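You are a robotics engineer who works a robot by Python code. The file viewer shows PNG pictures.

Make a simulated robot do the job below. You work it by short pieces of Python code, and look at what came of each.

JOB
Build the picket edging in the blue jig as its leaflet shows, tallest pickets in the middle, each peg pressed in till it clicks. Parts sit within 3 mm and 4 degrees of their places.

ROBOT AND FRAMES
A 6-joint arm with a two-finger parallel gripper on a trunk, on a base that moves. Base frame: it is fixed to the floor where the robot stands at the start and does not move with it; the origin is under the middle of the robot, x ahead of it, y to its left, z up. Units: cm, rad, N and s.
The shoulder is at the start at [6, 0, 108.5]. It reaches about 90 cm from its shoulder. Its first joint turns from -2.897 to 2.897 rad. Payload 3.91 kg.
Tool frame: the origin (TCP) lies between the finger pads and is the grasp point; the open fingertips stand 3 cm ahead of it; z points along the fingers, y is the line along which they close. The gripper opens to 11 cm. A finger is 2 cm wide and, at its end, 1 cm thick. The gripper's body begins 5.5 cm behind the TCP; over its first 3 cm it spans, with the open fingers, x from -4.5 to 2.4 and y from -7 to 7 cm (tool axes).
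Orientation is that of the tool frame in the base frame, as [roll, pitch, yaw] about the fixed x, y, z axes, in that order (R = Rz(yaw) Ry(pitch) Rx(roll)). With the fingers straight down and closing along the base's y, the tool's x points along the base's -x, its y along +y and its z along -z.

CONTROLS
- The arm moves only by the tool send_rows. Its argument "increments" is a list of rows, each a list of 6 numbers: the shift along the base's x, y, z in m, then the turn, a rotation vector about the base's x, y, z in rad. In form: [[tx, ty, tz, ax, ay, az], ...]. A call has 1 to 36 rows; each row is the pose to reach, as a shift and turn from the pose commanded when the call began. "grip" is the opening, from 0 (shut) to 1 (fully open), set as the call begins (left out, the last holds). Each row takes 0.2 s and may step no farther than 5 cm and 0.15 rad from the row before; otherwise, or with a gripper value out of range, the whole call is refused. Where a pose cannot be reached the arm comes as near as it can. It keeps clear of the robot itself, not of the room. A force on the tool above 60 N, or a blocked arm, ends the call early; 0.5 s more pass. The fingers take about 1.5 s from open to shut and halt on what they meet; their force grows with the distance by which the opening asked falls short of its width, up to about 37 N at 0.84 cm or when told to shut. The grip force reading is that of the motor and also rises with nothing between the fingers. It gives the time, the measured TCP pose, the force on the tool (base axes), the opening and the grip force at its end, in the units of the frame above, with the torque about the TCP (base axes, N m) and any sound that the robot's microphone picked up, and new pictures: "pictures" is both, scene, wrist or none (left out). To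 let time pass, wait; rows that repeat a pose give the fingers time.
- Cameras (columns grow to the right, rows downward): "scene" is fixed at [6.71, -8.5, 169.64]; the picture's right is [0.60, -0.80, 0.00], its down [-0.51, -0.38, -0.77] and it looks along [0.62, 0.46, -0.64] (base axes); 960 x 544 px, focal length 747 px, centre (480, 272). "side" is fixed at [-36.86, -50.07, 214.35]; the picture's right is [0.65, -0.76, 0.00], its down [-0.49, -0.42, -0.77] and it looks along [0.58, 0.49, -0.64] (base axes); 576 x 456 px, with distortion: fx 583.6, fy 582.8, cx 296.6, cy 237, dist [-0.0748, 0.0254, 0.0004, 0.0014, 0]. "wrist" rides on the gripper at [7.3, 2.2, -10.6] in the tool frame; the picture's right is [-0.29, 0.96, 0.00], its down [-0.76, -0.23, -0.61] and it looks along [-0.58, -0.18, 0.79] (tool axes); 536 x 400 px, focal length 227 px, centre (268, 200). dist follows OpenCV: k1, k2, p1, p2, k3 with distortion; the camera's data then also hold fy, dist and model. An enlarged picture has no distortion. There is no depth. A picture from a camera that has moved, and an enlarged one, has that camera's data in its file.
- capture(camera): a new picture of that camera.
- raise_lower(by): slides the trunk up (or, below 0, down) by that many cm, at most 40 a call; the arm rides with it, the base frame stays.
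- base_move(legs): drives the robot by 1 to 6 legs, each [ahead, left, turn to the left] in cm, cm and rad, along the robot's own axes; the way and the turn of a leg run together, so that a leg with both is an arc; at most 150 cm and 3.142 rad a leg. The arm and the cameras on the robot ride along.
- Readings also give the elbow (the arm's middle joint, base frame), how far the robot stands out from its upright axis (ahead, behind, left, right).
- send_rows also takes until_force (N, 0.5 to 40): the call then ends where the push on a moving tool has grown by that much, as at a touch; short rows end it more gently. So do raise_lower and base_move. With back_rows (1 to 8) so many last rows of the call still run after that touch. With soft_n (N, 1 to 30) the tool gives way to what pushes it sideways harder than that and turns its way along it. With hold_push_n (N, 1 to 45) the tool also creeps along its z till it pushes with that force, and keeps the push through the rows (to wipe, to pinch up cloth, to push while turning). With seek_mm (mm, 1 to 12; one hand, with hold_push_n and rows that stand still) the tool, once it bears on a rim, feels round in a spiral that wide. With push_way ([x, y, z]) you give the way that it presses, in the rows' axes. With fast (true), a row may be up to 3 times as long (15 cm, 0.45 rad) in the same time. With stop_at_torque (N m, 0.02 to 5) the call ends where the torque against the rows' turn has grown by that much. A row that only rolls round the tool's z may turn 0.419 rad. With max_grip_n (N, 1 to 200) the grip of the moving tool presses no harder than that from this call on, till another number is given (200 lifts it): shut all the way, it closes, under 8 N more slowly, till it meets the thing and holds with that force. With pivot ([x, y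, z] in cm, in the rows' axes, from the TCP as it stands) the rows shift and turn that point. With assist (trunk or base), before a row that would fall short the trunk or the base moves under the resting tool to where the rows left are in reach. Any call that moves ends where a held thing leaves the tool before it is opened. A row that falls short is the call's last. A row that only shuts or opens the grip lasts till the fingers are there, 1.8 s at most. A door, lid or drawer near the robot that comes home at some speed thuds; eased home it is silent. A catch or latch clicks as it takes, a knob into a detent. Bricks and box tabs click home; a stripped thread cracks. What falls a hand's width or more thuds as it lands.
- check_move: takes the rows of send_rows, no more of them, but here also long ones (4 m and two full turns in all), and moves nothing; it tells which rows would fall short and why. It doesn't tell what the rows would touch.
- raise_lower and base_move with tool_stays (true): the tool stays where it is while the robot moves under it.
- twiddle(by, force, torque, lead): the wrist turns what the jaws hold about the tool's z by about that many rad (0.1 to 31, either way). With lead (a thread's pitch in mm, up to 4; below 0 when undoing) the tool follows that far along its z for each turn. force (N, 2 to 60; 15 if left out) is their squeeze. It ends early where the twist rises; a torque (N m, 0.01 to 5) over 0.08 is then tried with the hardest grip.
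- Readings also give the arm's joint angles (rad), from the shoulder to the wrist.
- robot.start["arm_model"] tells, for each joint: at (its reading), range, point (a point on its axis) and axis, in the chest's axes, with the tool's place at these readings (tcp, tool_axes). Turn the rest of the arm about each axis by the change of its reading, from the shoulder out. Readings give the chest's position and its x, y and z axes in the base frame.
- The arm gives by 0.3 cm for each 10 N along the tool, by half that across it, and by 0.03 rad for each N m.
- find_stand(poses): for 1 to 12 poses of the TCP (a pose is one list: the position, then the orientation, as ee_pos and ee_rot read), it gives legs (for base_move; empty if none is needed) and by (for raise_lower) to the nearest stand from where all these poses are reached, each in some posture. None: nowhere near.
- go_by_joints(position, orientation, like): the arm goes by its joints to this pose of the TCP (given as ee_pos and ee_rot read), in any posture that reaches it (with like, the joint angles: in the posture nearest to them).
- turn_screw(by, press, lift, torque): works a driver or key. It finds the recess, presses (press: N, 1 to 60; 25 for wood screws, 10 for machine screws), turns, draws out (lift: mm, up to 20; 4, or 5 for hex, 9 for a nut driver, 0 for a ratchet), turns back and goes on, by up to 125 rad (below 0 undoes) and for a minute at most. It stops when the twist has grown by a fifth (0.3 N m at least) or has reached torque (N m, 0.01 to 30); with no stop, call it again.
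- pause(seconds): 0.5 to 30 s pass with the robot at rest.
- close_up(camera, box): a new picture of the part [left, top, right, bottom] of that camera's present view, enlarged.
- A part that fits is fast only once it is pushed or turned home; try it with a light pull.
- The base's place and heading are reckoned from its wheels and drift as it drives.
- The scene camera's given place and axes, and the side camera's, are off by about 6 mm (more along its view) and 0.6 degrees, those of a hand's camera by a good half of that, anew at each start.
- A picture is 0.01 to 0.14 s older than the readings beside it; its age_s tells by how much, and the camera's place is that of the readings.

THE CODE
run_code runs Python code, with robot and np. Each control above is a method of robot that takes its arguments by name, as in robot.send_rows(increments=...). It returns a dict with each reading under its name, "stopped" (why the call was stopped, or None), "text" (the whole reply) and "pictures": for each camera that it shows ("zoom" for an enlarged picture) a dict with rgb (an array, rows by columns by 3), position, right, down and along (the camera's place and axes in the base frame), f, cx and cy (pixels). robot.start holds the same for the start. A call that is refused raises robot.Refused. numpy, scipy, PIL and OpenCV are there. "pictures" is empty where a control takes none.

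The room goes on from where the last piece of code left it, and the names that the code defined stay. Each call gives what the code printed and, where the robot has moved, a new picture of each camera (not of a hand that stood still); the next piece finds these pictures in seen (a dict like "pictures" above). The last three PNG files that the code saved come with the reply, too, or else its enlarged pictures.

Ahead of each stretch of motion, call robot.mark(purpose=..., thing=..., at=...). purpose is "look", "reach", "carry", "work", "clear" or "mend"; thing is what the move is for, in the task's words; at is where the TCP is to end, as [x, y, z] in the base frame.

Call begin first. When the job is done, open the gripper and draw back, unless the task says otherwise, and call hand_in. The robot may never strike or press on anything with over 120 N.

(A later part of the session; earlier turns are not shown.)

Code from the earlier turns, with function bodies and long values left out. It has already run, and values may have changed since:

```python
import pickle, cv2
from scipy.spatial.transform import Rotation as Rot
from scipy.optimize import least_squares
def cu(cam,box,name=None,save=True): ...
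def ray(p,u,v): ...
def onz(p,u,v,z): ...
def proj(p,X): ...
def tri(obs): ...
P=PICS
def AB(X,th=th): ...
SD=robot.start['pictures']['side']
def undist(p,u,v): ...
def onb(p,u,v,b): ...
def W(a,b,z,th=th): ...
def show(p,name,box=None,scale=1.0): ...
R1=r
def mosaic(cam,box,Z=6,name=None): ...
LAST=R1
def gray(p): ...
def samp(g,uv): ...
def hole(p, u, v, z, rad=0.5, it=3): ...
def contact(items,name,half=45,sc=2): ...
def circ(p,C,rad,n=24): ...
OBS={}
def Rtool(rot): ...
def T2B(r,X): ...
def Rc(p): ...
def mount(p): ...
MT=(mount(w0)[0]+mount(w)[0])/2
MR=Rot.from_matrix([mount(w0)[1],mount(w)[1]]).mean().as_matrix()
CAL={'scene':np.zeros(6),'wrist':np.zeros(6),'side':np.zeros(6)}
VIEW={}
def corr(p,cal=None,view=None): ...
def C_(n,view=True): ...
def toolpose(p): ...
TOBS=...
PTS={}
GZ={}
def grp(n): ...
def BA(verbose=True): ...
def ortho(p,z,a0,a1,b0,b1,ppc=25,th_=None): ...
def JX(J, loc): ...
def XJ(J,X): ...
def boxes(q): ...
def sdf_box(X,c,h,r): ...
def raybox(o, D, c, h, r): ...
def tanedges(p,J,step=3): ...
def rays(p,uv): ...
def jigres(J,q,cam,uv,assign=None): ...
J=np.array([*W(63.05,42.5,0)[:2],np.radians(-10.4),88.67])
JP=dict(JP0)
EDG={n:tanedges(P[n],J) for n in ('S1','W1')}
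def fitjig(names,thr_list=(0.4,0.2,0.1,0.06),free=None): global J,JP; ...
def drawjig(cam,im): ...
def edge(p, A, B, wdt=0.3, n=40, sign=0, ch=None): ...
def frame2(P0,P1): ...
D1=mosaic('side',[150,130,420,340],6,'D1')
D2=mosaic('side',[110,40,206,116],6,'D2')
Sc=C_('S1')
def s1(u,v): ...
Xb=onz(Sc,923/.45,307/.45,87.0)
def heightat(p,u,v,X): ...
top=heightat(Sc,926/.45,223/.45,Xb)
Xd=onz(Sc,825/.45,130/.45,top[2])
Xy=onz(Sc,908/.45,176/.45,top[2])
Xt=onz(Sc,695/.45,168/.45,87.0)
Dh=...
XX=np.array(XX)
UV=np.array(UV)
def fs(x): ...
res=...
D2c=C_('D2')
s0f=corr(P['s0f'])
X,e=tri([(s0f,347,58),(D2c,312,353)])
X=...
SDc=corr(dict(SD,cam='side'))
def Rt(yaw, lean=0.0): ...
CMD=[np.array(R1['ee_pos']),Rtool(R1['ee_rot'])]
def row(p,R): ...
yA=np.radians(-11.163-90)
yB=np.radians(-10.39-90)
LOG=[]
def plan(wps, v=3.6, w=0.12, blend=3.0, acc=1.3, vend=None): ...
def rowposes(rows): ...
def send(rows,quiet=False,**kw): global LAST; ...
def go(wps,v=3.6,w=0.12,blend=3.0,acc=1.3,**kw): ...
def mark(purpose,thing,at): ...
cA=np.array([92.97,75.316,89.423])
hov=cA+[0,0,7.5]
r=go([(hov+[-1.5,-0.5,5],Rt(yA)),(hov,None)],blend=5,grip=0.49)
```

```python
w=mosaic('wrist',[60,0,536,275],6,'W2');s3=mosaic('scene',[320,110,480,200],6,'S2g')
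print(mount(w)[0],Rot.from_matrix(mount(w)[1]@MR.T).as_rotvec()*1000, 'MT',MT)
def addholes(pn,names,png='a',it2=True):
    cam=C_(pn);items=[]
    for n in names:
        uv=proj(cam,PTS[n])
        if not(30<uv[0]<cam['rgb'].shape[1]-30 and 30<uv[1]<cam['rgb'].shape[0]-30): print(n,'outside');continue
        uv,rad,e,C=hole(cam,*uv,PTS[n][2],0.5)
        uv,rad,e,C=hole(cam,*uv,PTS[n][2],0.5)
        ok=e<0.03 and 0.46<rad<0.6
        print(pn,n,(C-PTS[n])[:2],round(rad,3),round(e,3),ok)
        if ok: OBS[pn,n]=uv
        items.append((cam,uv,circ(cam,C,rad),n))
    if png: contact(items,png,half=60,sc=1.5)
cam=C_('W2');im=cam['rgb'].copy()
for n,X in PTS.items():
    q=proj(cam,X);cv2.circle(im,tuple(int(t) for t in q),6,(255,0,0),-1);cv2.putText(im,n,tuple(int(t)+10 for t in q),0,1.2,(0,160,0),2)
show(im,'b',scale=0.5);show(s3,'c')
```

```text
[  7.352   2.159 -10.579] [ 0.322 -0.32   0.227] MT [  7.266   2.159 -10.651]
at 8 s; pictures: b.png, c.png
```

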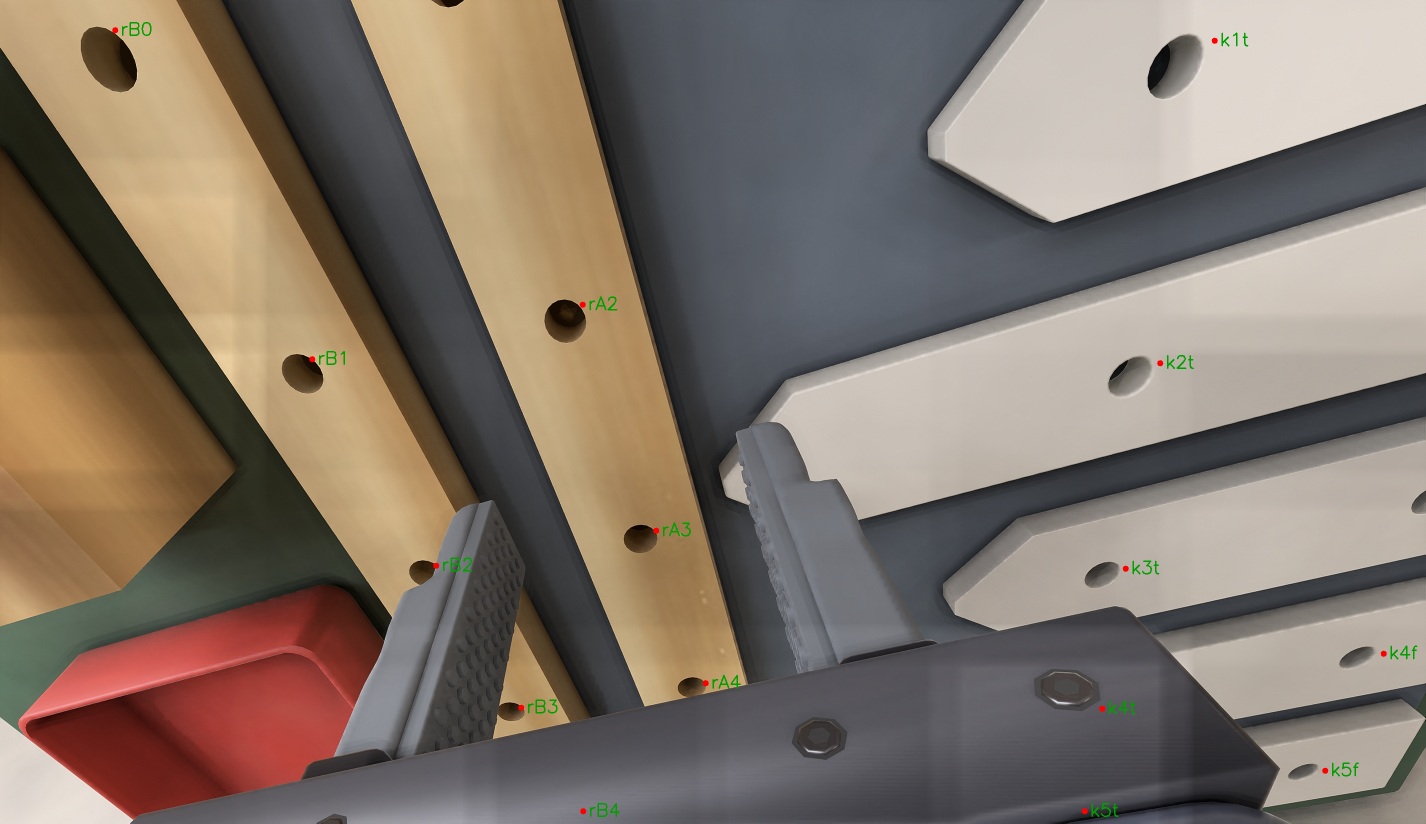

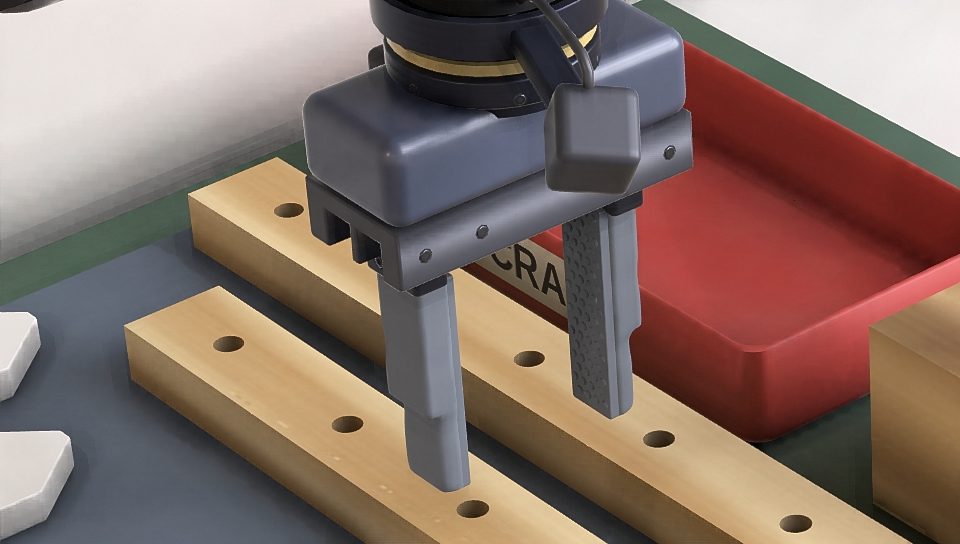

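```python
W2h={'rB0':(109,59),'rB1':(302,373),'rA2':(565,320),'rA3':(641,538),'k1t':(1175,66),'k2t':(1130,376),'k3t':(1102,574),'k4f':(1357,657),'k5f':(1303,771),'rA4':(692,686)}
items=[];cam=C_('W2')
for n,(u,v) in W2h.items():
    uv,rad,e,C=hole(cam,u*2,v*2,PTS[n][2]);OBS['W2',n]=uv;items.append((cam,uv,circ(cam,C,rad),n));print(n,C-PTS[n],rad,e)
contact(items,'a',half=75,sc=1.2)
show(cam,'b',[800,750,1800,1400],1.4)
G2=5.38/2
TOBS+=[('S2g','W2',[1,-G2,3],(611,418),3),('S2g','W2',[-1,-G2,3],(573,397),3),('S2g','W2',[1,G2,3],(470,484),3)]
import inspect
SIGV=np.array([.05,.05,.05,.002,.002,.002])
def BA(verbose=True,views=None):
    allv=sorted({pn for pn,_ in OBS if P[pn]['cam']=='wrist'})
    views=allv if views is None else views
    O={k:v for k,v in OBS.items() if P[k[0]]['cam']!='wrist' or k[0] in views}
    names=sorted({n for _,n in O})
    groups=sorted({grp(n) for n in names if grp(n)})
    for n in names:
        if n not in PTS:
            pn=[k[0] for k in O if k[1]==n][-1];PTS[n]=onz(C_(pn),*O[pn,n],GZ.get(grp(n),91.))
    x0=np.concatenate([CAL['scene'],CAL['wrist']]+[VIEW.get(v,np.zeros(6)) for v in views]+[[GZ.get(g,91.) for g in groups]]+[PTS[n] for n in names])
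    idx={n:i for i,n in enumerate(names)}
    pics=sorted({pn for pn,_ in O}|{t[0] for t in TOBS})
    by={pn:[n for n in names if (pn,n) in O] for pn in pics}
    uvs={pn:np.array([O[pn,n] for n in by[pn]]) for pn in pics}
    gi=np.array([(idx[n],groups.index(grp(n))) for n in names if grp(n)])
    def unp(x):
        k=12+6*len(views);return x[:6],x[6:12],{v:x[12+6*i:18+6*i] for i,v in enumerate(views)},x[k:k+len(groups)],x[k+len(groups):].reshape(-1,3)
    def fun(x,rep=False):
        cs,cw,vw,gz,X=unp(x);out=[]
        cams={pn:corr(P[pn],cs if P[pn]['cam']=='scene' else cw,vw.get(pn)) for pn in pics}
        for pn in pics:
            if by[pn]:
                XX=X[[idx[n] for n in by[pn]]];e=proj(cams[pn],XX)-uvs[pn]
                d=(XX-cams[pn]['position'])@cams[pn]['along'];e=e*(d/cams[pn]['f'])[:,None]
                out.append((e/0.012).ravel())
                if rep: print(pn,len(e),'rms mm',(10*np.sqrt((e**2).mean())).round(2),'max',(10*abs(e).max()).round(2),by[pn][abs(e).max(1).argmax()])
        for pn,wn,Xt,uv,sg in TOBS:
            o,Rt_=toolpose(P[wn]);Xw=o+Rt_@np.array(Xt,float)
            if wn in vw: Xw=P[wn]['ee_pos']+Rot.from_rotvec(vw[wn][3:]).apply(Xw-P[wn]['ee_pos'])+vw[wn][:3]
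            e=proj(cams[pn],Xw)-uv;out.append(e/sg)
            if rep and verbose>1: print('tool',pn,Xt,e)
        out.append((X[gi[:,0],2]-gz[gi[:,1]])/0.01)
        out.append(cs/np.array([3,3,.6,.01,.01,.03]));out.append(cw/np.array([.3,.3,.3,.006,.006,.006]))
        for v in views: out.append(vw[v]/SIGV)
        return np.concatenate(out)
    res=least_squares(fun,x0,loss='soft_l1',f_scale=2.0,x_scale='jac')
    cs,cw,vw,gz,X=unp(res.x);CAL['scene']=cs;CAL['wrist']=cw;VIEW.update(vw);GZ.update(zip(groups,gz));PTS.update(zip(names,X))
    sd=np.sqrt(np.diag(np.linalg.inv(res.jac.T@res.jac)));s_=unp(sd)
    if verbose:
        fun(res.x,True);print('scene',cs,'+-',s_[0]);print('wrist',cw[:3],cw[3:]*1000,'+-',s_[1]);print('z',{g:round(float(z),3) for g,z in GZ.items()},s_[3])
        for v in views: print(v,vw[v][:3],vw[v][3:]*1000)
BA(2)
print(np.linalg.norm(PTS['rB5']-PTS['rB0'])/5,np.linalg.norm(PTS['k1t']-PTS['k1f']),(PTS['rA2']+PTS['rA3'])/2)
```

```text
rB0 [0.52  0.254 0.   ] 0.5213581641491001 0.0016314187882866538
rB1 [0.503 0.173 0.   ] 0.5202923095093364 0.0016554506655692691
rA2 [0.584 0.14  0.   ] 0.5193116876973671 0.002189621797927588
rA3 [0.562 0.051 0.   ] 0.5174798836932826 0.0018723056984115694
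k1t [0.764 0.103 0.   ] 0.5438633834743554 0.004782343556726465
k2t [0.772 0.017 0.   ] 0.54729998804562 0.008301117880174347
k3t [ 0.737 -0.09   0.   ] 0.5458782316208795 0.008189236451757953
k4f [ 0.847 -0.212  0.   ] 0.5849211644476789 0.013664778439070324
k5f [ 0.843 -0.345  0.   ] 0.5688832677545899 0.012004384871943108
rA4 [ 0.546 -0.038  0.   ] 0.5182265914619618 0.0037861486423469426
S1 23 rms mm 0.03 max 0.08 k2f
W1 14 rms mm 0.03 max 0.06 k2f
W2 10 rms mm 0.02 max 0.07 k4f
tool W1 [1, -5.485, 3] [ 1.934 -4.171]
tool W1 [-1, -5.485, 3] [3.407 0.061]
tool W1 [1, 5.485, 3] [-5.53 -0.18]
tool W1 [-1, 5.485, 3] [-5.194  1.159]
tool S1g [1, 5.485, 3] [-0.762 -0.229]
tool S1g [-1, 5.485, 3] [ 0.708 -1.548]
tool S1g [1, -5.485, 3] [-7.324 -3.349]
tool S2g [1, -2.69, 3] [-0.346  1.11 ]
tool S2g [-1, -2.69, 3] [-1.211 -3.225]
tool S2g [1, 2.69, 3] [ 3.629 -2.469]
scene [-0.688  0.192  0.233  0.012 -0.005  0.008] +- [0.249 0.257 0.17  0.001 0.001 0.002]
wrist [ 0.026 -0.204  0.232] [-3.07   2.292  1.921] +- [0.04  0.035 0.047 0.002 0.002 0.002]
z {'k': 87.96, 'r': 88.995} [0.071 0.073]
W1 [ 0.042  0.02  -0.001] [ 0.876 -1.23   0.24 ]
W2 [-0.042 -0.02  -0.001] [-0.757 -0.35  -0.025]
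6.977278200850444 9.973621884854039 [93.598 75.566 88.995]
at 8 s; pictures: a.png, b.png
```

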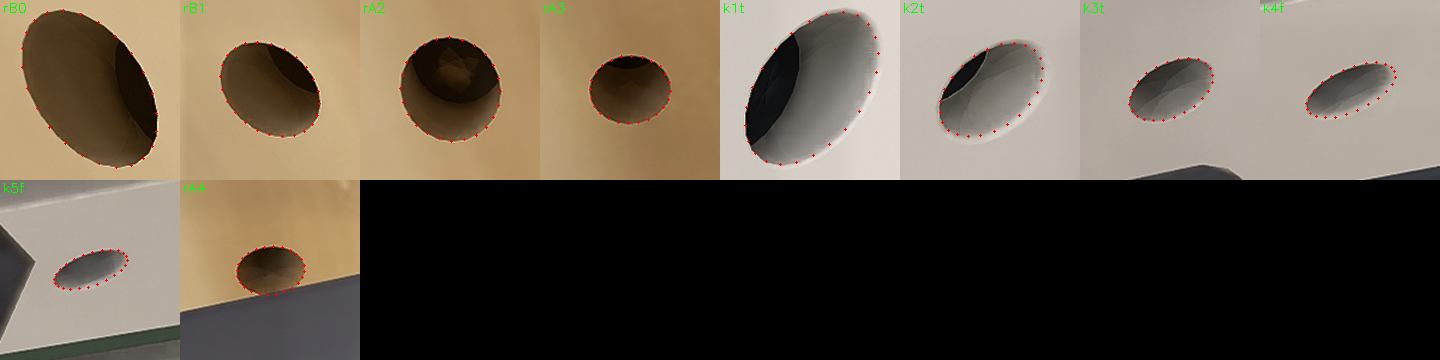

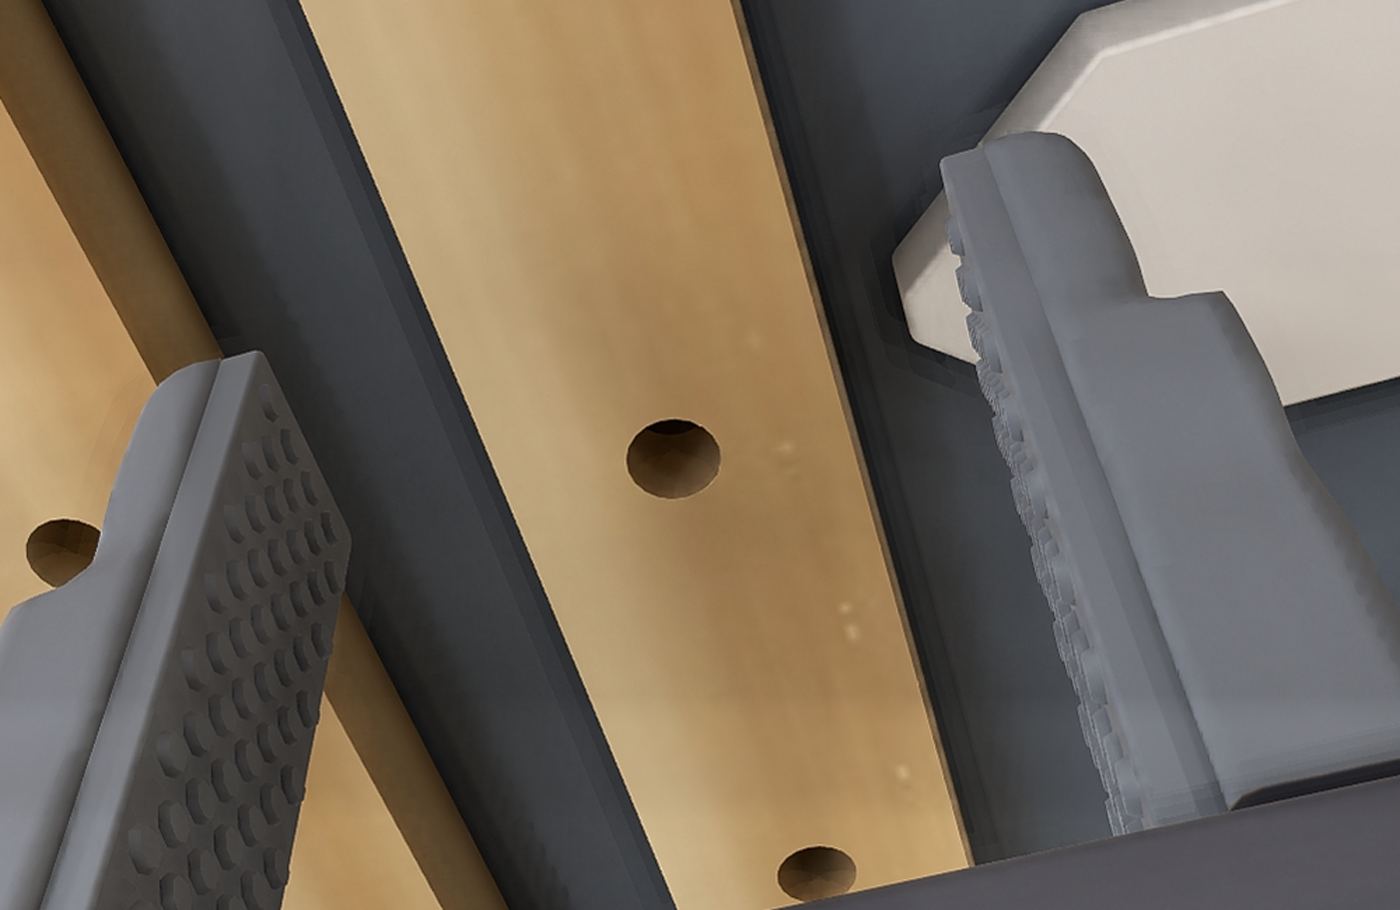

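```python
TOBS+=[('W2','W2',[1,-G2,3],(987.1,999.3),3),('W2','W2',[-1,-G2,3],(1051.4,1135.7),3),('W2','W2',[1,G2,3],(1470.7,862.9),3)]
FING=np.zeros(3)
DIST=[('rB0','rB5',35.),('rA0','rA4',28.)]+[(f'k{i}f',f'k{i}t',10.) for i in range(6)]
def BA(verbose=True,views=None):
    global FING
    allv=sorted({pn for pn,_ in OBS if P[pn]['cam']=='wrist'})
    views=allv if views is None else views
    O={k:v for k,v in OBS.items() if P[k[0]]['cam']!='wrist' or k[0] in views}
    names=sorted({n for _,n in O})
    groups=sorted({grp(n) for n in names if grp(n)})
    for n in names:
        if n not in PTS:
            pn=[k[0] for k in O if k[1]==n][-1];PTS[n]=onz(C_(pn),*O[pn,n],GZ.get(grp(n),91.))
    x0=np.concatenate([CAL['scene'],CAL['wrist']]+[VIEW.get(v,np.zeros(6)) for v in views]+[[GZ.get(g,91.) for g in groups]]+[PTS[n] for n in names]+[FING])
    idx={n:i for i,n in enumerate(names)}
    pics=sorted({pn for pn,_ in O}|{t[0] for t in TOBS})
    by={pn:[n for n in names if (pn,n) in O] for pn in pics}
    uvs={pn:np.array([O[pn,n] for n in by[pn]]) for pn in pics}
    gi=np.array([(idx[n],groups.index(grp(n))) for n in names if grp(n)])
    def unp(x):
        k=12+6*len(views);return x[:6],x[6:12],{v:x[12+6*i:18+6*i] for i,v in enumerate(views)},x[k:k+len(groups)],x[k+len(groups):-3].reshape(-1,3),x[-3:]
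    def fun(x,rep=False):
        cs,cw,vw,gz,X,fg=unp(x);out=[]
        cams={pn:corr(P[pn],cs if P[pn]['cam']=='scene' else cw,vw.get(pn)) for pn in pics}
        for pn in pics:
            if by[pn]:
                XX=X[[idx[n] for n in by[pn]]];e=proj(cams[pn],XX)-uvs[pn]
                d=(XX-cams[pn]['position'])@cams[pn]['along'];e=e*(d/cams[pn]['f'])[:,None]
                out.append((e/0.008).ravel())
                if rep: print(pn,len(e),'rms mm',(10*np.sqrt((e**2).mean())).round(2),'max',(10*abs(e).max()).round(2),by[pn][abs(e).max(1).argmax()])
        for pn,wn,Xt,uv,sg in TOBS:
            Xt=np.array(Xt,float);Xt=Xt+np.sign(Xt)*fg
            o,Rt_=toolpose(P[wn]);Xw=o+Rt_@Xt
            if wn in vw: Xw=P[wn]['ee_pos']+Rot.from_rotvec(vw[wn][3:]).apply(Xw-P[wn]['ee_pos'])+vw[wn][:3]
            e=proj(cams[pn],Xw)-uv;out.append(e/sg)
            if rep and verbose>1: print('tool',pn,Xt,e)
        out.append((X[gi[:,0],2]-gz[gi[:,1]])/0.01)
        out.append([(np.linalg.norm(X[idx[a]]-X[idx[b]])-d)/0.015 for a,b,d in DIST])
        out.append(fg/np.array([.05,.08,.08]))
        out.append(cs/np.array([3,3,.6,.01,.01,.03]));out.append(cw/np.array([.3,.3,.3,.006,.006,.006]))
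        for v in views: out.append(vw[v]/SIGV)
        return np.concatenate(out)
    res=least_squares(fun,x0,loss='soft_l1',f_scale=2.0,x_scale='jac')
    cs,cw,vw,gz,X,FING=unp(res.x);CAL['scene']=cs;CAL['wrist']=cw;VIEW.update(vw);GZ.update(zip(groups,gz));PTS.update(zip(names,X))
    sd=np.sqrt(np.diag(np.linalg.inv(res.jac.T@res.jac)));s_=unp(sd)
    if verbose:
        fun(res.x,True);print('scene',cs,'+-',s_[0]);print('wrist',cw[:3],cw[3:]*1000,'+-',s_[1]);print('z',{g:round(float(z),3) for g,z in GZ.items()},s_[3],'fing',FING)
        for v in views: print(v,vw[v][:3],vw[v][3:]*1000)
BA(2)
def truetool(n):
    p=P[n];o,R=toolpose(p);v=VIEW[n];Q=Rot.from_rotvec(v[3:]).as_matrix()
    return p['ee_pos']+Q@(o-p['ee_pos'])+v[:3],Q@R
o,R=truetool('W2');print('true tcp',o,'cmd',CMD[0],Rot.from_matrix(R@CMD[1].T).as_rotvec()*1000)
cA=(PTS['rA2']+PTS['rA3'])/2;tA=PTS['rA4']-PTS['rA0'];yA=np.arctan2(tA[1],tA[0])-np.pi;print(cA,np.degrees(yA))
sc=7/6.868
J=np.array([*(np.array([57.8,66.4])+(J[:2]-[57.8,66.4])*sc),J[2],127-(127-J[3])*sc+.25]);JP={k:v*sc for k,v in JP.items()}
data=fitjig(['S1','W1'],(0.5,0.2,0.06));print(J,np.degrees(J[2]),{k:round(float(v),3) for k,v in JP.items()})
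```

```text
S1 23 rms mm 0.02 max 0.07 k2f
W1 14 rms mm 0.02 max 0.05 k0f
W2 10 rms mm 0.02 max 0.05 k4f
tool W1 [ 0.985 -5.566  2.996] [ 2.157 -1.53 ]
tool W1 [-0.985 -5.566  2.996] [ 1.84  -0.745]
tool W1 [0.985 5.566 2.996] [-1.383  0.479]
tool W1 [-0.985  5.566  2.996] [-1.435 -2.207]
tool S1g [0.985 5.566 2.996] [-0.138  0.126]
tool S1g [-0.985  5.566  2.996] [ 0.079 -0.553]
tool S1g [ 0.985 -5.566  2.996] [-2.65  -1.578]
tool S2g [ 0.985 -2.771  2.996] [0.249 1.714]
tool S2g [-0.985 -2.771  2.996] [ 0.055 -2.139]
tool S2g [0.985 2.771 2.996] [ 0.694 -0.084]
tool W2 [ 0.985 -2.771  2.996] [-2.031 -0.097]
tool W2 [-0.985 -2.771  2.996] [-0.588  1.1  ]
tool W2 [0.985 2.771 2.996] [0.792 0.84 ]
scene [-1.041  0.025  0.501  0.012 -0.005  0.006] +- [0.191 0.166 0.133 0.    0.001 0.002]
wrist [ 0.028 -0.179  0.083] [-3.034  1.193  2.795] +- [0.032 0.055 0.079 0.002 0.002 0.002]
z {'k': 87.993, 'r': 89.035} [0.096 0.098] fing [-0.015  0.081 -0.004]
W1 [0.021 0.004 0.033] [ 0.91  -0.871  0.108]
W2 [-0.02  -0.004 -0.037] [-0.414 -0.527 -0.272]
true tcp [92.868 75.084 96.933] cmd [92.97  75.316 96.923] [ 6.229  0.465 -3.864]
[93.614 75.536 89.034] -101.21509955414597
0.5 [4726, 2906] 0.0031
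0.2 [4726, 2906] 0.0032
0.06 [4726, 2898] 0.0028
[70.093 28.928 -0.185 88.336] -10.578246586747982 {'pitch': 6.997, 'tl': 2.807, 'tw': 1.842, 'th': 2.811, 'r': 0.234, 'bar_a': -9.986, 'bar_w': 1.798, 'bar_l': 44.978, 'bar_h': 2.828, 'e_a1': -4.998, 'e_a2': 5.001, 'e_b': 21.923, 'e_l': 3.605, 'e_w': 1.735, 'e_h': 1.015, 's_a1': -7.627, 's_a2': -2.376, 's_a3': 2.375, 's_a4': 7.626, 's_b': 17.494, 's_l': 3.989, 's_w': 1.155, 's_h': 1.018}
at 8 s; pictures: none, as the robot has not moved
```

```python
def intool(pn,u,v,axis,val):
    o,R=truetool(pn);oc,d=ray(C_(pn),u,v);oc=R.T@(oc-o);d=R.T@d;return oc+d*(val-oc[axis])/d[axis]
print([intool('W2',u,v,0,0.8) for u,v in [(1620,962),(1673,958.6),(1720,1050),(1570,853)]],G2)
BIAS=[np.zeros(3),np.eye(3)]
def setbias(pn):
    o,R=truetool(pn);BIAS[0]=o-CMD[0];BIAS[1]=R@CMD[1].T;print('bias',BIAS[0],Rot.from_matrix(BIAS[1]).as_rotvec()*1000)
def cm(p,R=None): return (np.array(p,float)-BIAS[0],None if R is None else BIAS[1].T@R)
setbias('W2')
gA=np.array([cA[0],cA[1],GZ['r']-2.2+0.7+3])
mark('reach','first rail',gA)
r=go([cm(gA+[0,0,3.6],Rt(yA)),cm(gA)],blend=1.2,v=2.0,acc=1.0)
w=mosaic('wrist',[120,0,536,275],6,'W3');show(w,'a',scale=0.5)
```

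```text
[array([0.8  , 3.776, 0.585]), array([0.8  , 4.207, 0.41 ]), array([ 0.8  ,  4.195, -1.14 ]), array([0.8  , 3.781, 3.001])] 2.69
bias [-0.102 -0.232  0.01 ] [ 6.229  0.465 -3.864]
t 9.6 pos [93.56, 75.62, 90.66] err [-0.16 -0.15  0.14] [ 4. -3.  3.] F [-0.1, 0.1, -0.6] T [0.02, 0.0, -0.01] gap 5.38 0.1 | stopped: None {"joints allow a turn about the tool's z of": [4.189, -1.745]}
at 10 s; pictures: scene, wrist, side, a.png
```

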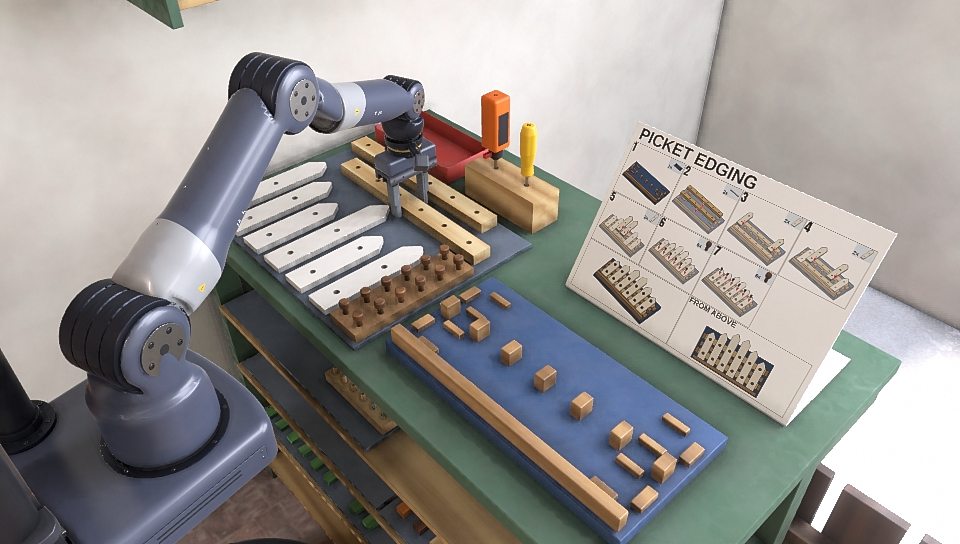

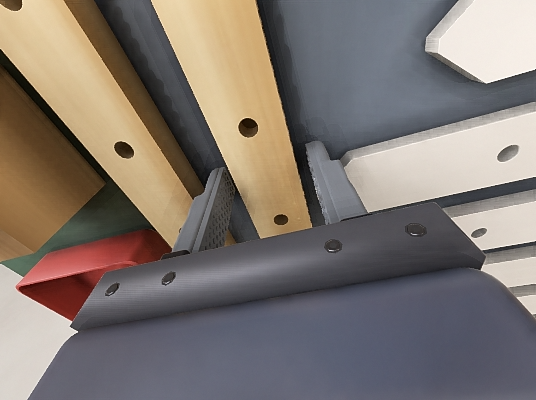

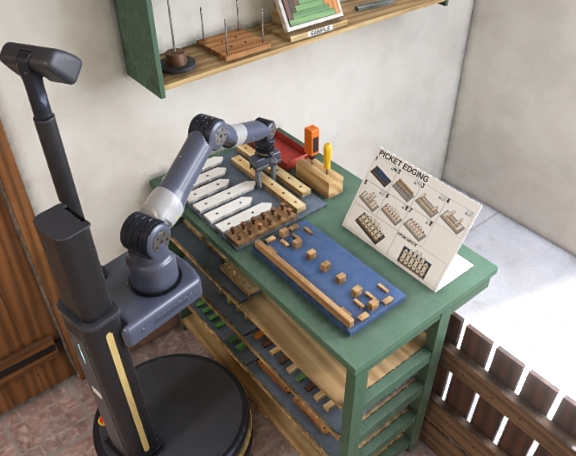

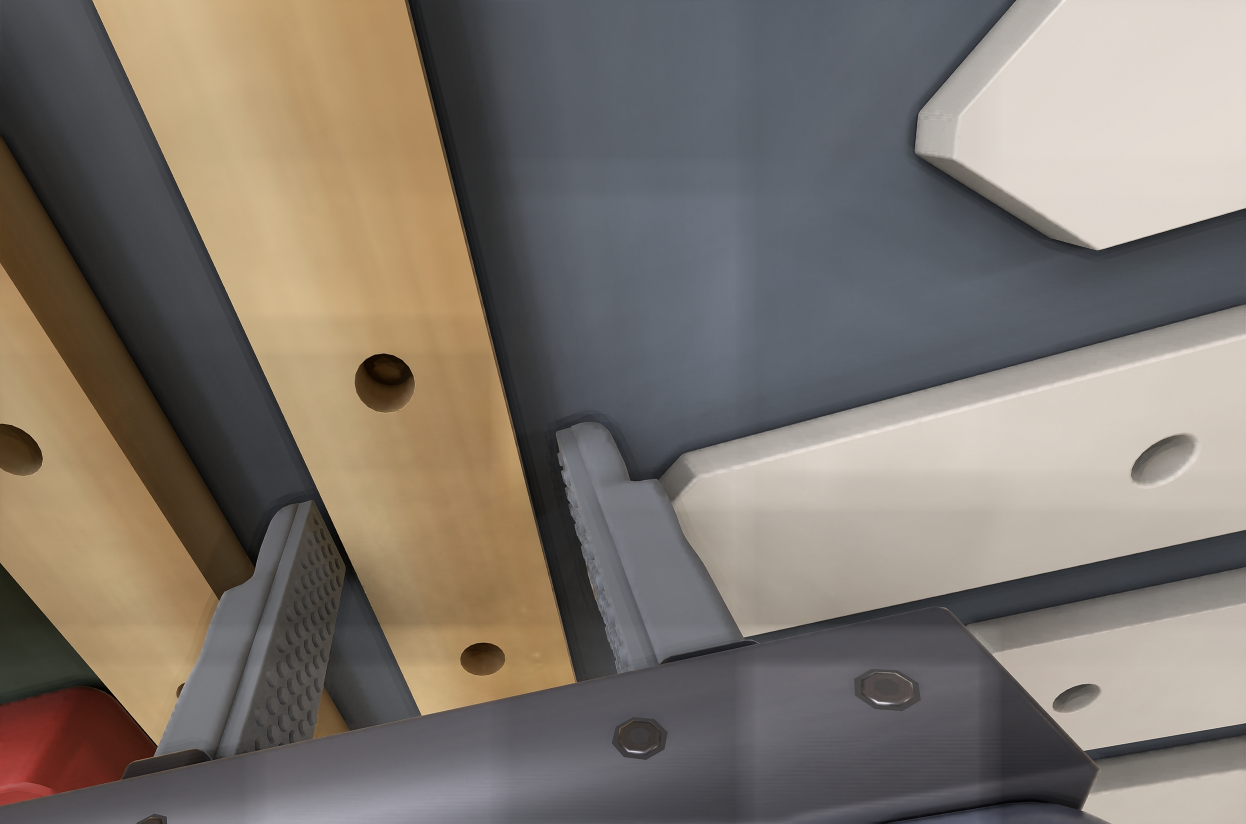

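```python
w=mosaic('wrist',[60,0,536,275],6,'W3')
addholes('W3',['rA2','rA3','rB1','k2t','k3t'])
BA()
o,R=truetool('W3');cA=(PTS['rA2']+PTS['rA3'])/2;tA=PTS['rA4']-PTS['rA0']
print(R.T@(cA-o),R.T@tA/28);setbias('W3');print(mount(w)[0])
```

```text
W3 rA2 [0.018 0.013] 0.534 0.002 True
W3 rA3 [ 0.002 -0.016] 0.534 0.002 True
W3 rB1 [-0.015  0.025] 0.535 0.002 True
W3 k2t [ 0.055 -0.014] 0.565 0.011 True
W3 k3t [ 0.027 -0.029] 0.566 0.007 True
S1 23 rms mm 0.02 max 0.07 k2f
W1 14 rms mm 0.02 max 0.05 k0f
W2 10 rms mm 0.02 max 0.06 k4f
W3 5 rms mm 0.02 max 0.04 k3t
scene [-1.012  0.008  0.508  0.012 -0.005  0.006] +- [0.182 0.159 0.131 0.    0.001 0.002]
wrist [ 0.033 -0.175  0.081] [-2.765  0.94   2.643] +- [0.029 0.054 0.079 0.001 0.002 0.002]
z {'k': 87.975, 'r': 89.014} [0.093 0.094] fing [-0.015  0.082 -0.003]
W1 [0.031 0.009 0.021] [ 0.99  -0.99   0.379]
W2 [-0.012  0.006 -0.057] [-0.064 -0.268  0.028]
W3 [-0.019 -0.015  0.027] [-0.487 -0.277 -0.544]
[-0.046 -0.074  1.572] [-1.    -0.006 -0.001]
bias [-0.182 -0.249  0.06 ] [ 4.26  -2.346  2.174]
[  7.362   2.14  -10.543]
at 10 s; pictures: a.png
```

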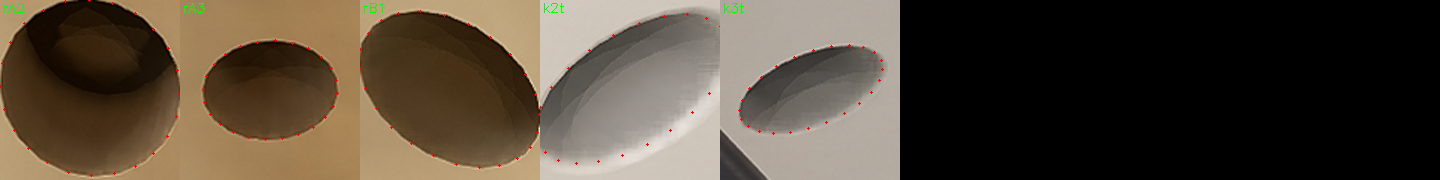

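```python
def grip(g,n=1,**kw): return send([[0]*6]*n,grip=g,**kw)
r=grip(0.0)
yJ=J[2]-np.pi/2
tgtA=JX(J,[5,0,3.77])
mark('carry','first rail',tgtA)
up=CMD[0]+[0,0,7.3]
r=go([(up,None),cm(JX(J,[5,0,3.77+5.6]),Rt(yJ)),cm(JX(J,[5,0,3.77+1.55]))],blend=[4.0,3.0],v=3.6)
w=mosaic('wrist',[0,0,536,275],6,'W4');s=mosaic('scene',[380,265,740,544],6,'S4')
show(w,'a',scale=0.45);show(s,'b',scale=0.65)
```

```text
t 10.6 pos [93.6, 75.64, 90.69] err [-0.12 -0.13  0.17] [ 3. -1.  3.] F [0.1, 0.7, 0.0] T [0.08, -0.01, 0.0] gap 3.97 36.7 | stopped: None {'mean force': [-0.1, -0.21, -0.04], "joints allow a turn about the tool's z of": [4.189, -1.745]}
t 15.5 pos [75.34, 28.1, 93.59] err [ 0.15 -0.16 -0.01] [ 1. -2. -4.] F [0.1, 0.4, -1.4] T [0.01, 0.0, 0.0] gap 3.97 36.5 | stopped: None {"joints allow a turn about the tool's z of": [5.061, -0.873]}
at 16 s; pictures: scene, wrist, side, a.png, b.png
```

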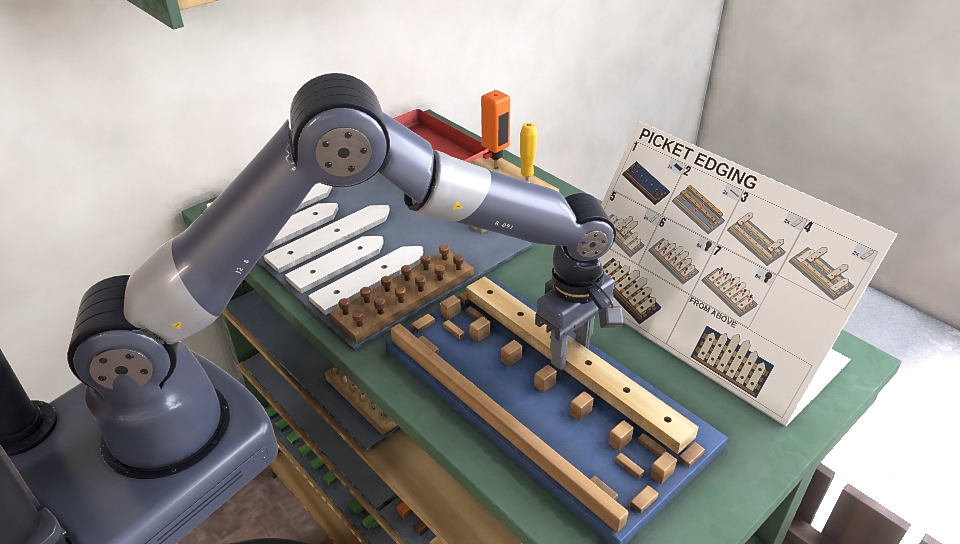

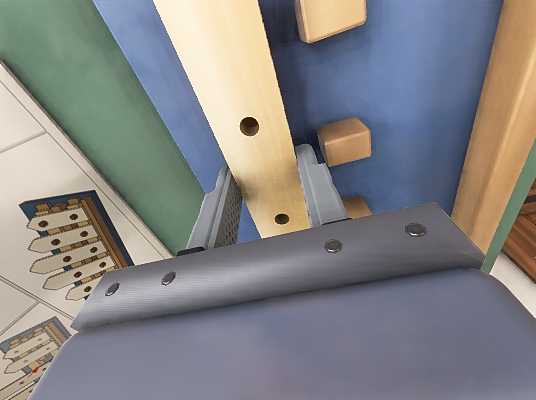

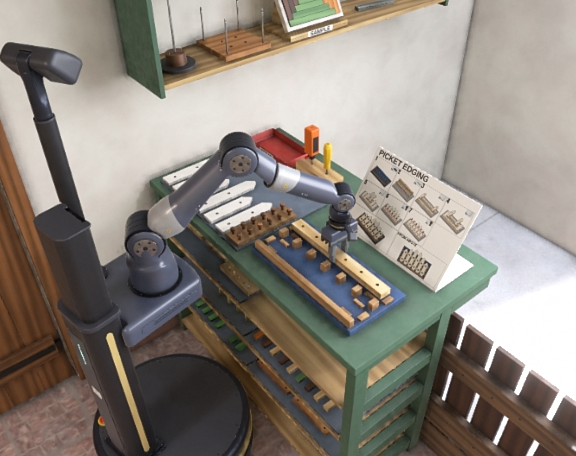

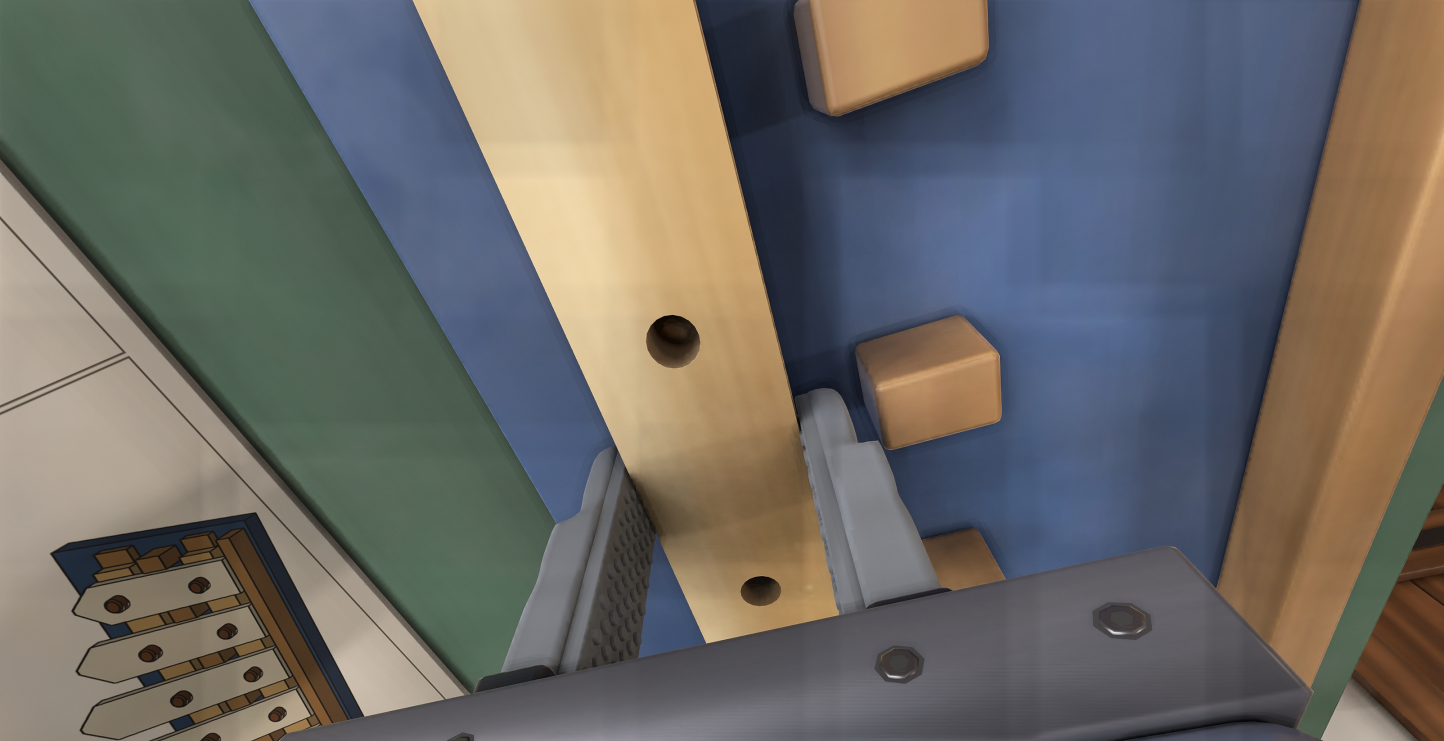

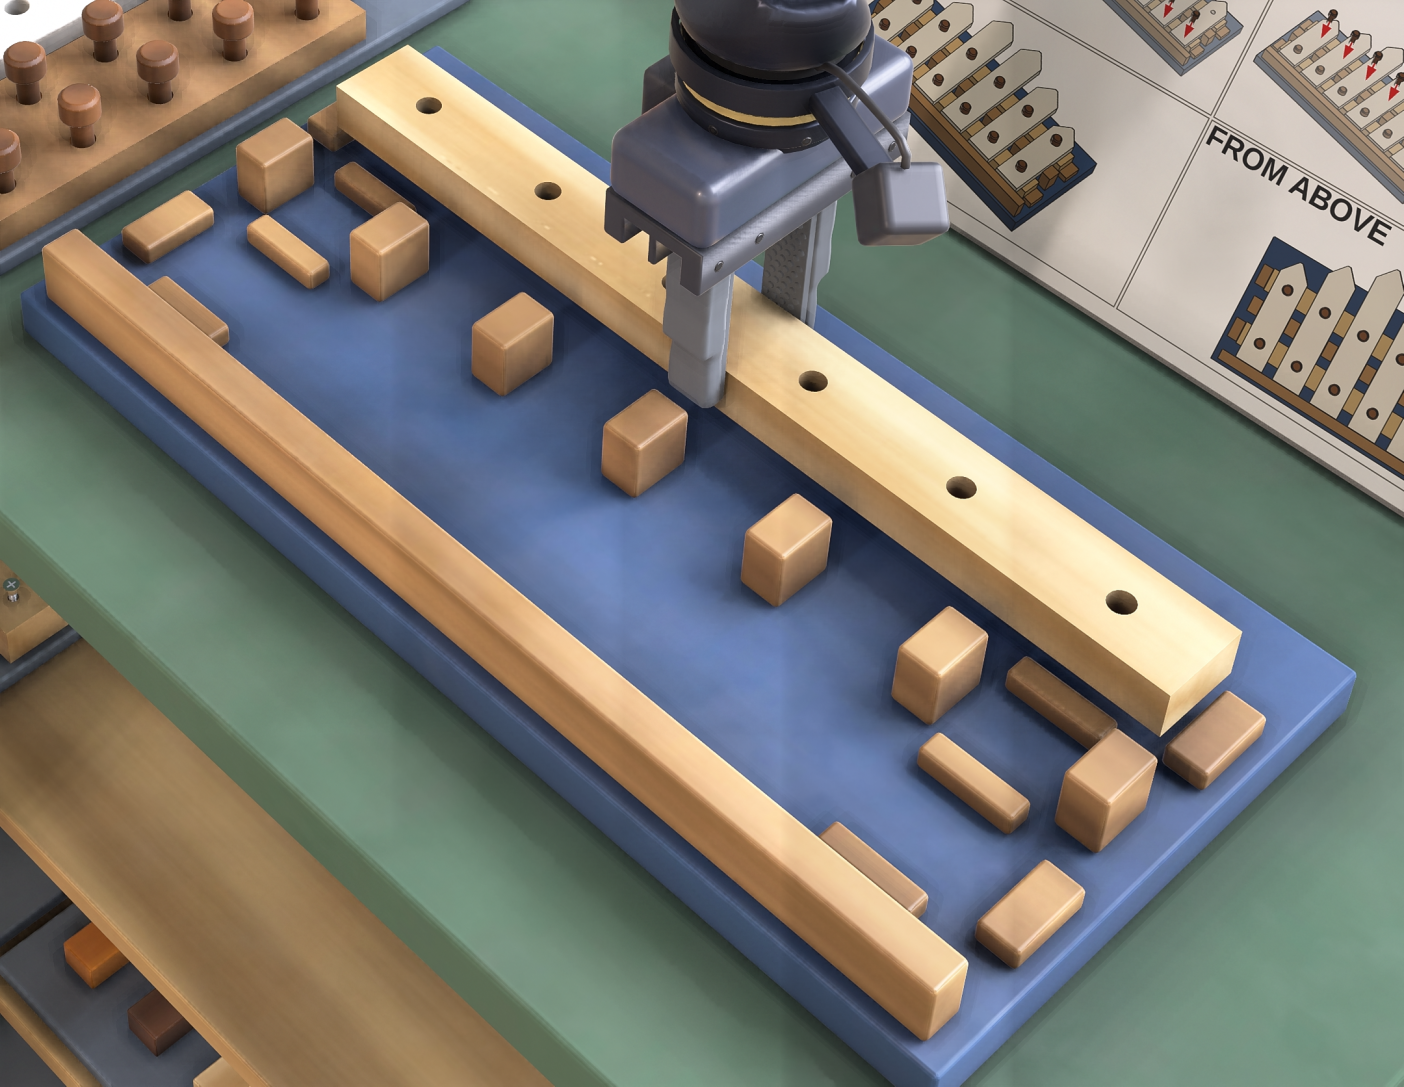

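```python
def fitview(pn,extra=None,thr=(0.3,0.1,0.05),sel=None,verbose=True):
    # pose of a wrist view from the jig's block outlines (+ known points)
    if pn not in EDG: EDG[pn]=tanedges(P[pn],J,step=4)
    uv0=EDG[pn] if sel is None else EDG[pn][sel(EDG[pn])]
    v=VIEW.get(pn,np.zeros(6))
    for t in thr:
        d=jigres(J,JP,corr(P[pn],view=v),uv0);m=abs(d.min(1))<t;a=d.argmin(1)[m];uv=uv0[m]
        def f(x):
            cam=corr(P[pn],view=x);o=[jigres(J,JP,cam,uv,a)/max(t/2,0.04),x/SIGV]
            if extra:
                XX=np.array([e[0] for e in extra]);dd=(XX-cam['position'])@cam['along']
                o.append(((proj(cam,XX)-np.array([e[1] for e in extra]))*(dd/cam['f'])[:,None]).ravel()/0.01)
            return np.concatenate(o)
        res=least_squares(f,v,loss='cauchy',f_scale=1.0,x_scale=SIGV);v=res.x
    VIEW[pn]=v
    if verbose: print(pn,'view',v[:3],v[3:]*1000,'n',m.sum(),np.bincount(a).tolist(),'med',np.median(abs(jigres(J,JP,corr(P[pn],view=v),uv,a))).round(4))
fitview('W4')
def railpose(wn,sn,a0,z0,sidx,widx=(2,3),png='a'):
    obs=[];items=[]
    for pn,ii in ((sn,sidx),(wn,widx)):
        if pn is None: continue
        cam=C_(pn)
        for i in ii:
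            X=JX(J,[a0,7*(i-2.5),z0]);uv=proj(cam,X)
            uv,rad,e,C=hole(cam,*uv,X[2]);uv,rad,e,C=hole(cam,*uv,X[2])
            items.append((cam,uv,circ(cam,C,rad),pn+str(i)))
            if e<0.02 and .47<rad<.58: obs.append((cam,i,uv))
            else: print('skip',pn,i,rad,e)
    def f(x):
        o=[]
        for cam,i,uv in obs:
            s=7*(i-2.5);X=JX(J,[x[0]+x[3]*s,x[1]+s,x[2]+x[4]*s]);o.append((proj(cam,X)-uv)*((X-cam['position'])@cam['along'])/cam['f'])
        return np.concatenate(o)
    res=least_squares(f,[a0,0,z0,0,0]);x=res.x
    sd=np.sqrt(np.diag(np.linalg.inv(res.jac.T@res.jac)))*0.008
    print('rail a,b,ztop',x[:3],'da/db,dz/db (mrad)',x[3:]*1000,'rms',res.fun.std().round(4),'sd',sd[:3],sd[3:]*1000)
    if png: contact(items,png,half=70,sc=1.2)
    return x
x=railpose('W4','S4',5,2.2+1.55,(0,1,2,4,5))
setbias('W4');o,R=truetool('W4');print('tcp in jig',XJ(J,o),'tool vs target',Rot.from_matrix(R@Rt(yJ).T).as_rotvec()*1000)
cam=C_('W4');cj=lambda a,b:JX(J,[x[0]+x[3]*b+a,x[1]+b,x[2]+x[4]*b])
print(edge(cam,cj(2,-8),cj(2,-2)),edge(cam,cj(-2,-8),cj(-2,-2)))
```

```text
W4 view [-0.028 -0.094  0.092] [0.181 2.119 0.192] n 839 [0, 0, 150, 197, 73, 0, 0, 419] med 0.0027
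rail a,b,ztop [5.223 0.013 3.697] da/db,dz/db (mrad) [10.811 -0.641] rms 0.0029 sd [0.007 0.007 0.011] [0.458 0.549]
bias [ 0.051 -0.281  0.018] [ 2.267  0.224 -3.443]
tcp in jig [5.235 0.011 5.278] tool vs target [-1.989  2.58  -5.614]
(np.float64(0.006824977194190113), np.float64(0.0008486511187137097), np.float64(0.00020165180980943236)) (np.float64(0.016804423210673675), np.float64(0.0009136632323346807), np.float64(0.002895649048982249))
at 16 s; pictures: a.png
```

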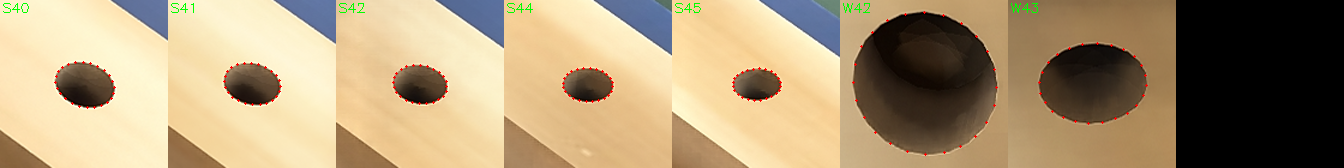

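```python
def jvec(d): return JX(J,d)-JX(J,[0,0,0])
def nudge(dj,dyaw=0.,dtilt=0.,n=2,**kw):
    # shift in jig axes; dyaw about z; dtilt about the jig's a axis
    rv=np.array([0,0,dyaw])+jvec([dtilt,0,0])
    return send([[*(jvec(dj)/100*(k+1)/n),*(rv*(k+1)/n)] for k in range(n)],**kw)
r=nudge([5-x[0],-x[1],-0.3],dyaw=x[3])
def look_rail(tag,a0,z0,sidx=(0,1,2,4,5),widx=(2,3)):
    w=mosaic('wrist',[150,0,536,260],6,'W'+tag);s=mosaic('scene',[400,270,720,500],6,'S'+tag)
    fitview('W'+tag);x=railpose('W'+tag,'S'+tag,a0,z0,sidx,widx);setbias('W'+tag);return x
x=look_rail('5',5,3.4)
```

```text
t 16.2 pos [75.01, 28.1, 93.38] err [ 0.04 -0.19  0.08] [ 1. -2. -4.] F [0.7, 0.5, -1.5] T [0.02, -0.02, -0.03] gap 3.97 36.9 | stopped: None {"joints allow a turn about the tool's z of": [5.061, -0.873]}
W5 view [0.002 0.008 0.159] [0.939 2.885 3.051] n 737 [0, 0, 97, 210, 101, 0, 0, 329] med 0.0024
rail a,b,ztop [4.999 0.103 3.448] da/db,dz/db (mrad) [ 1.047 -0.114] rms 0.0028 sd [0.007 0.007 0.011] [0.456 0.548]
bias [ 0.068 -0.183  0.086] [ 1.944  1.472 -4.07 ]
at 16 s; pictures: scene, wrist, side, a.png
```

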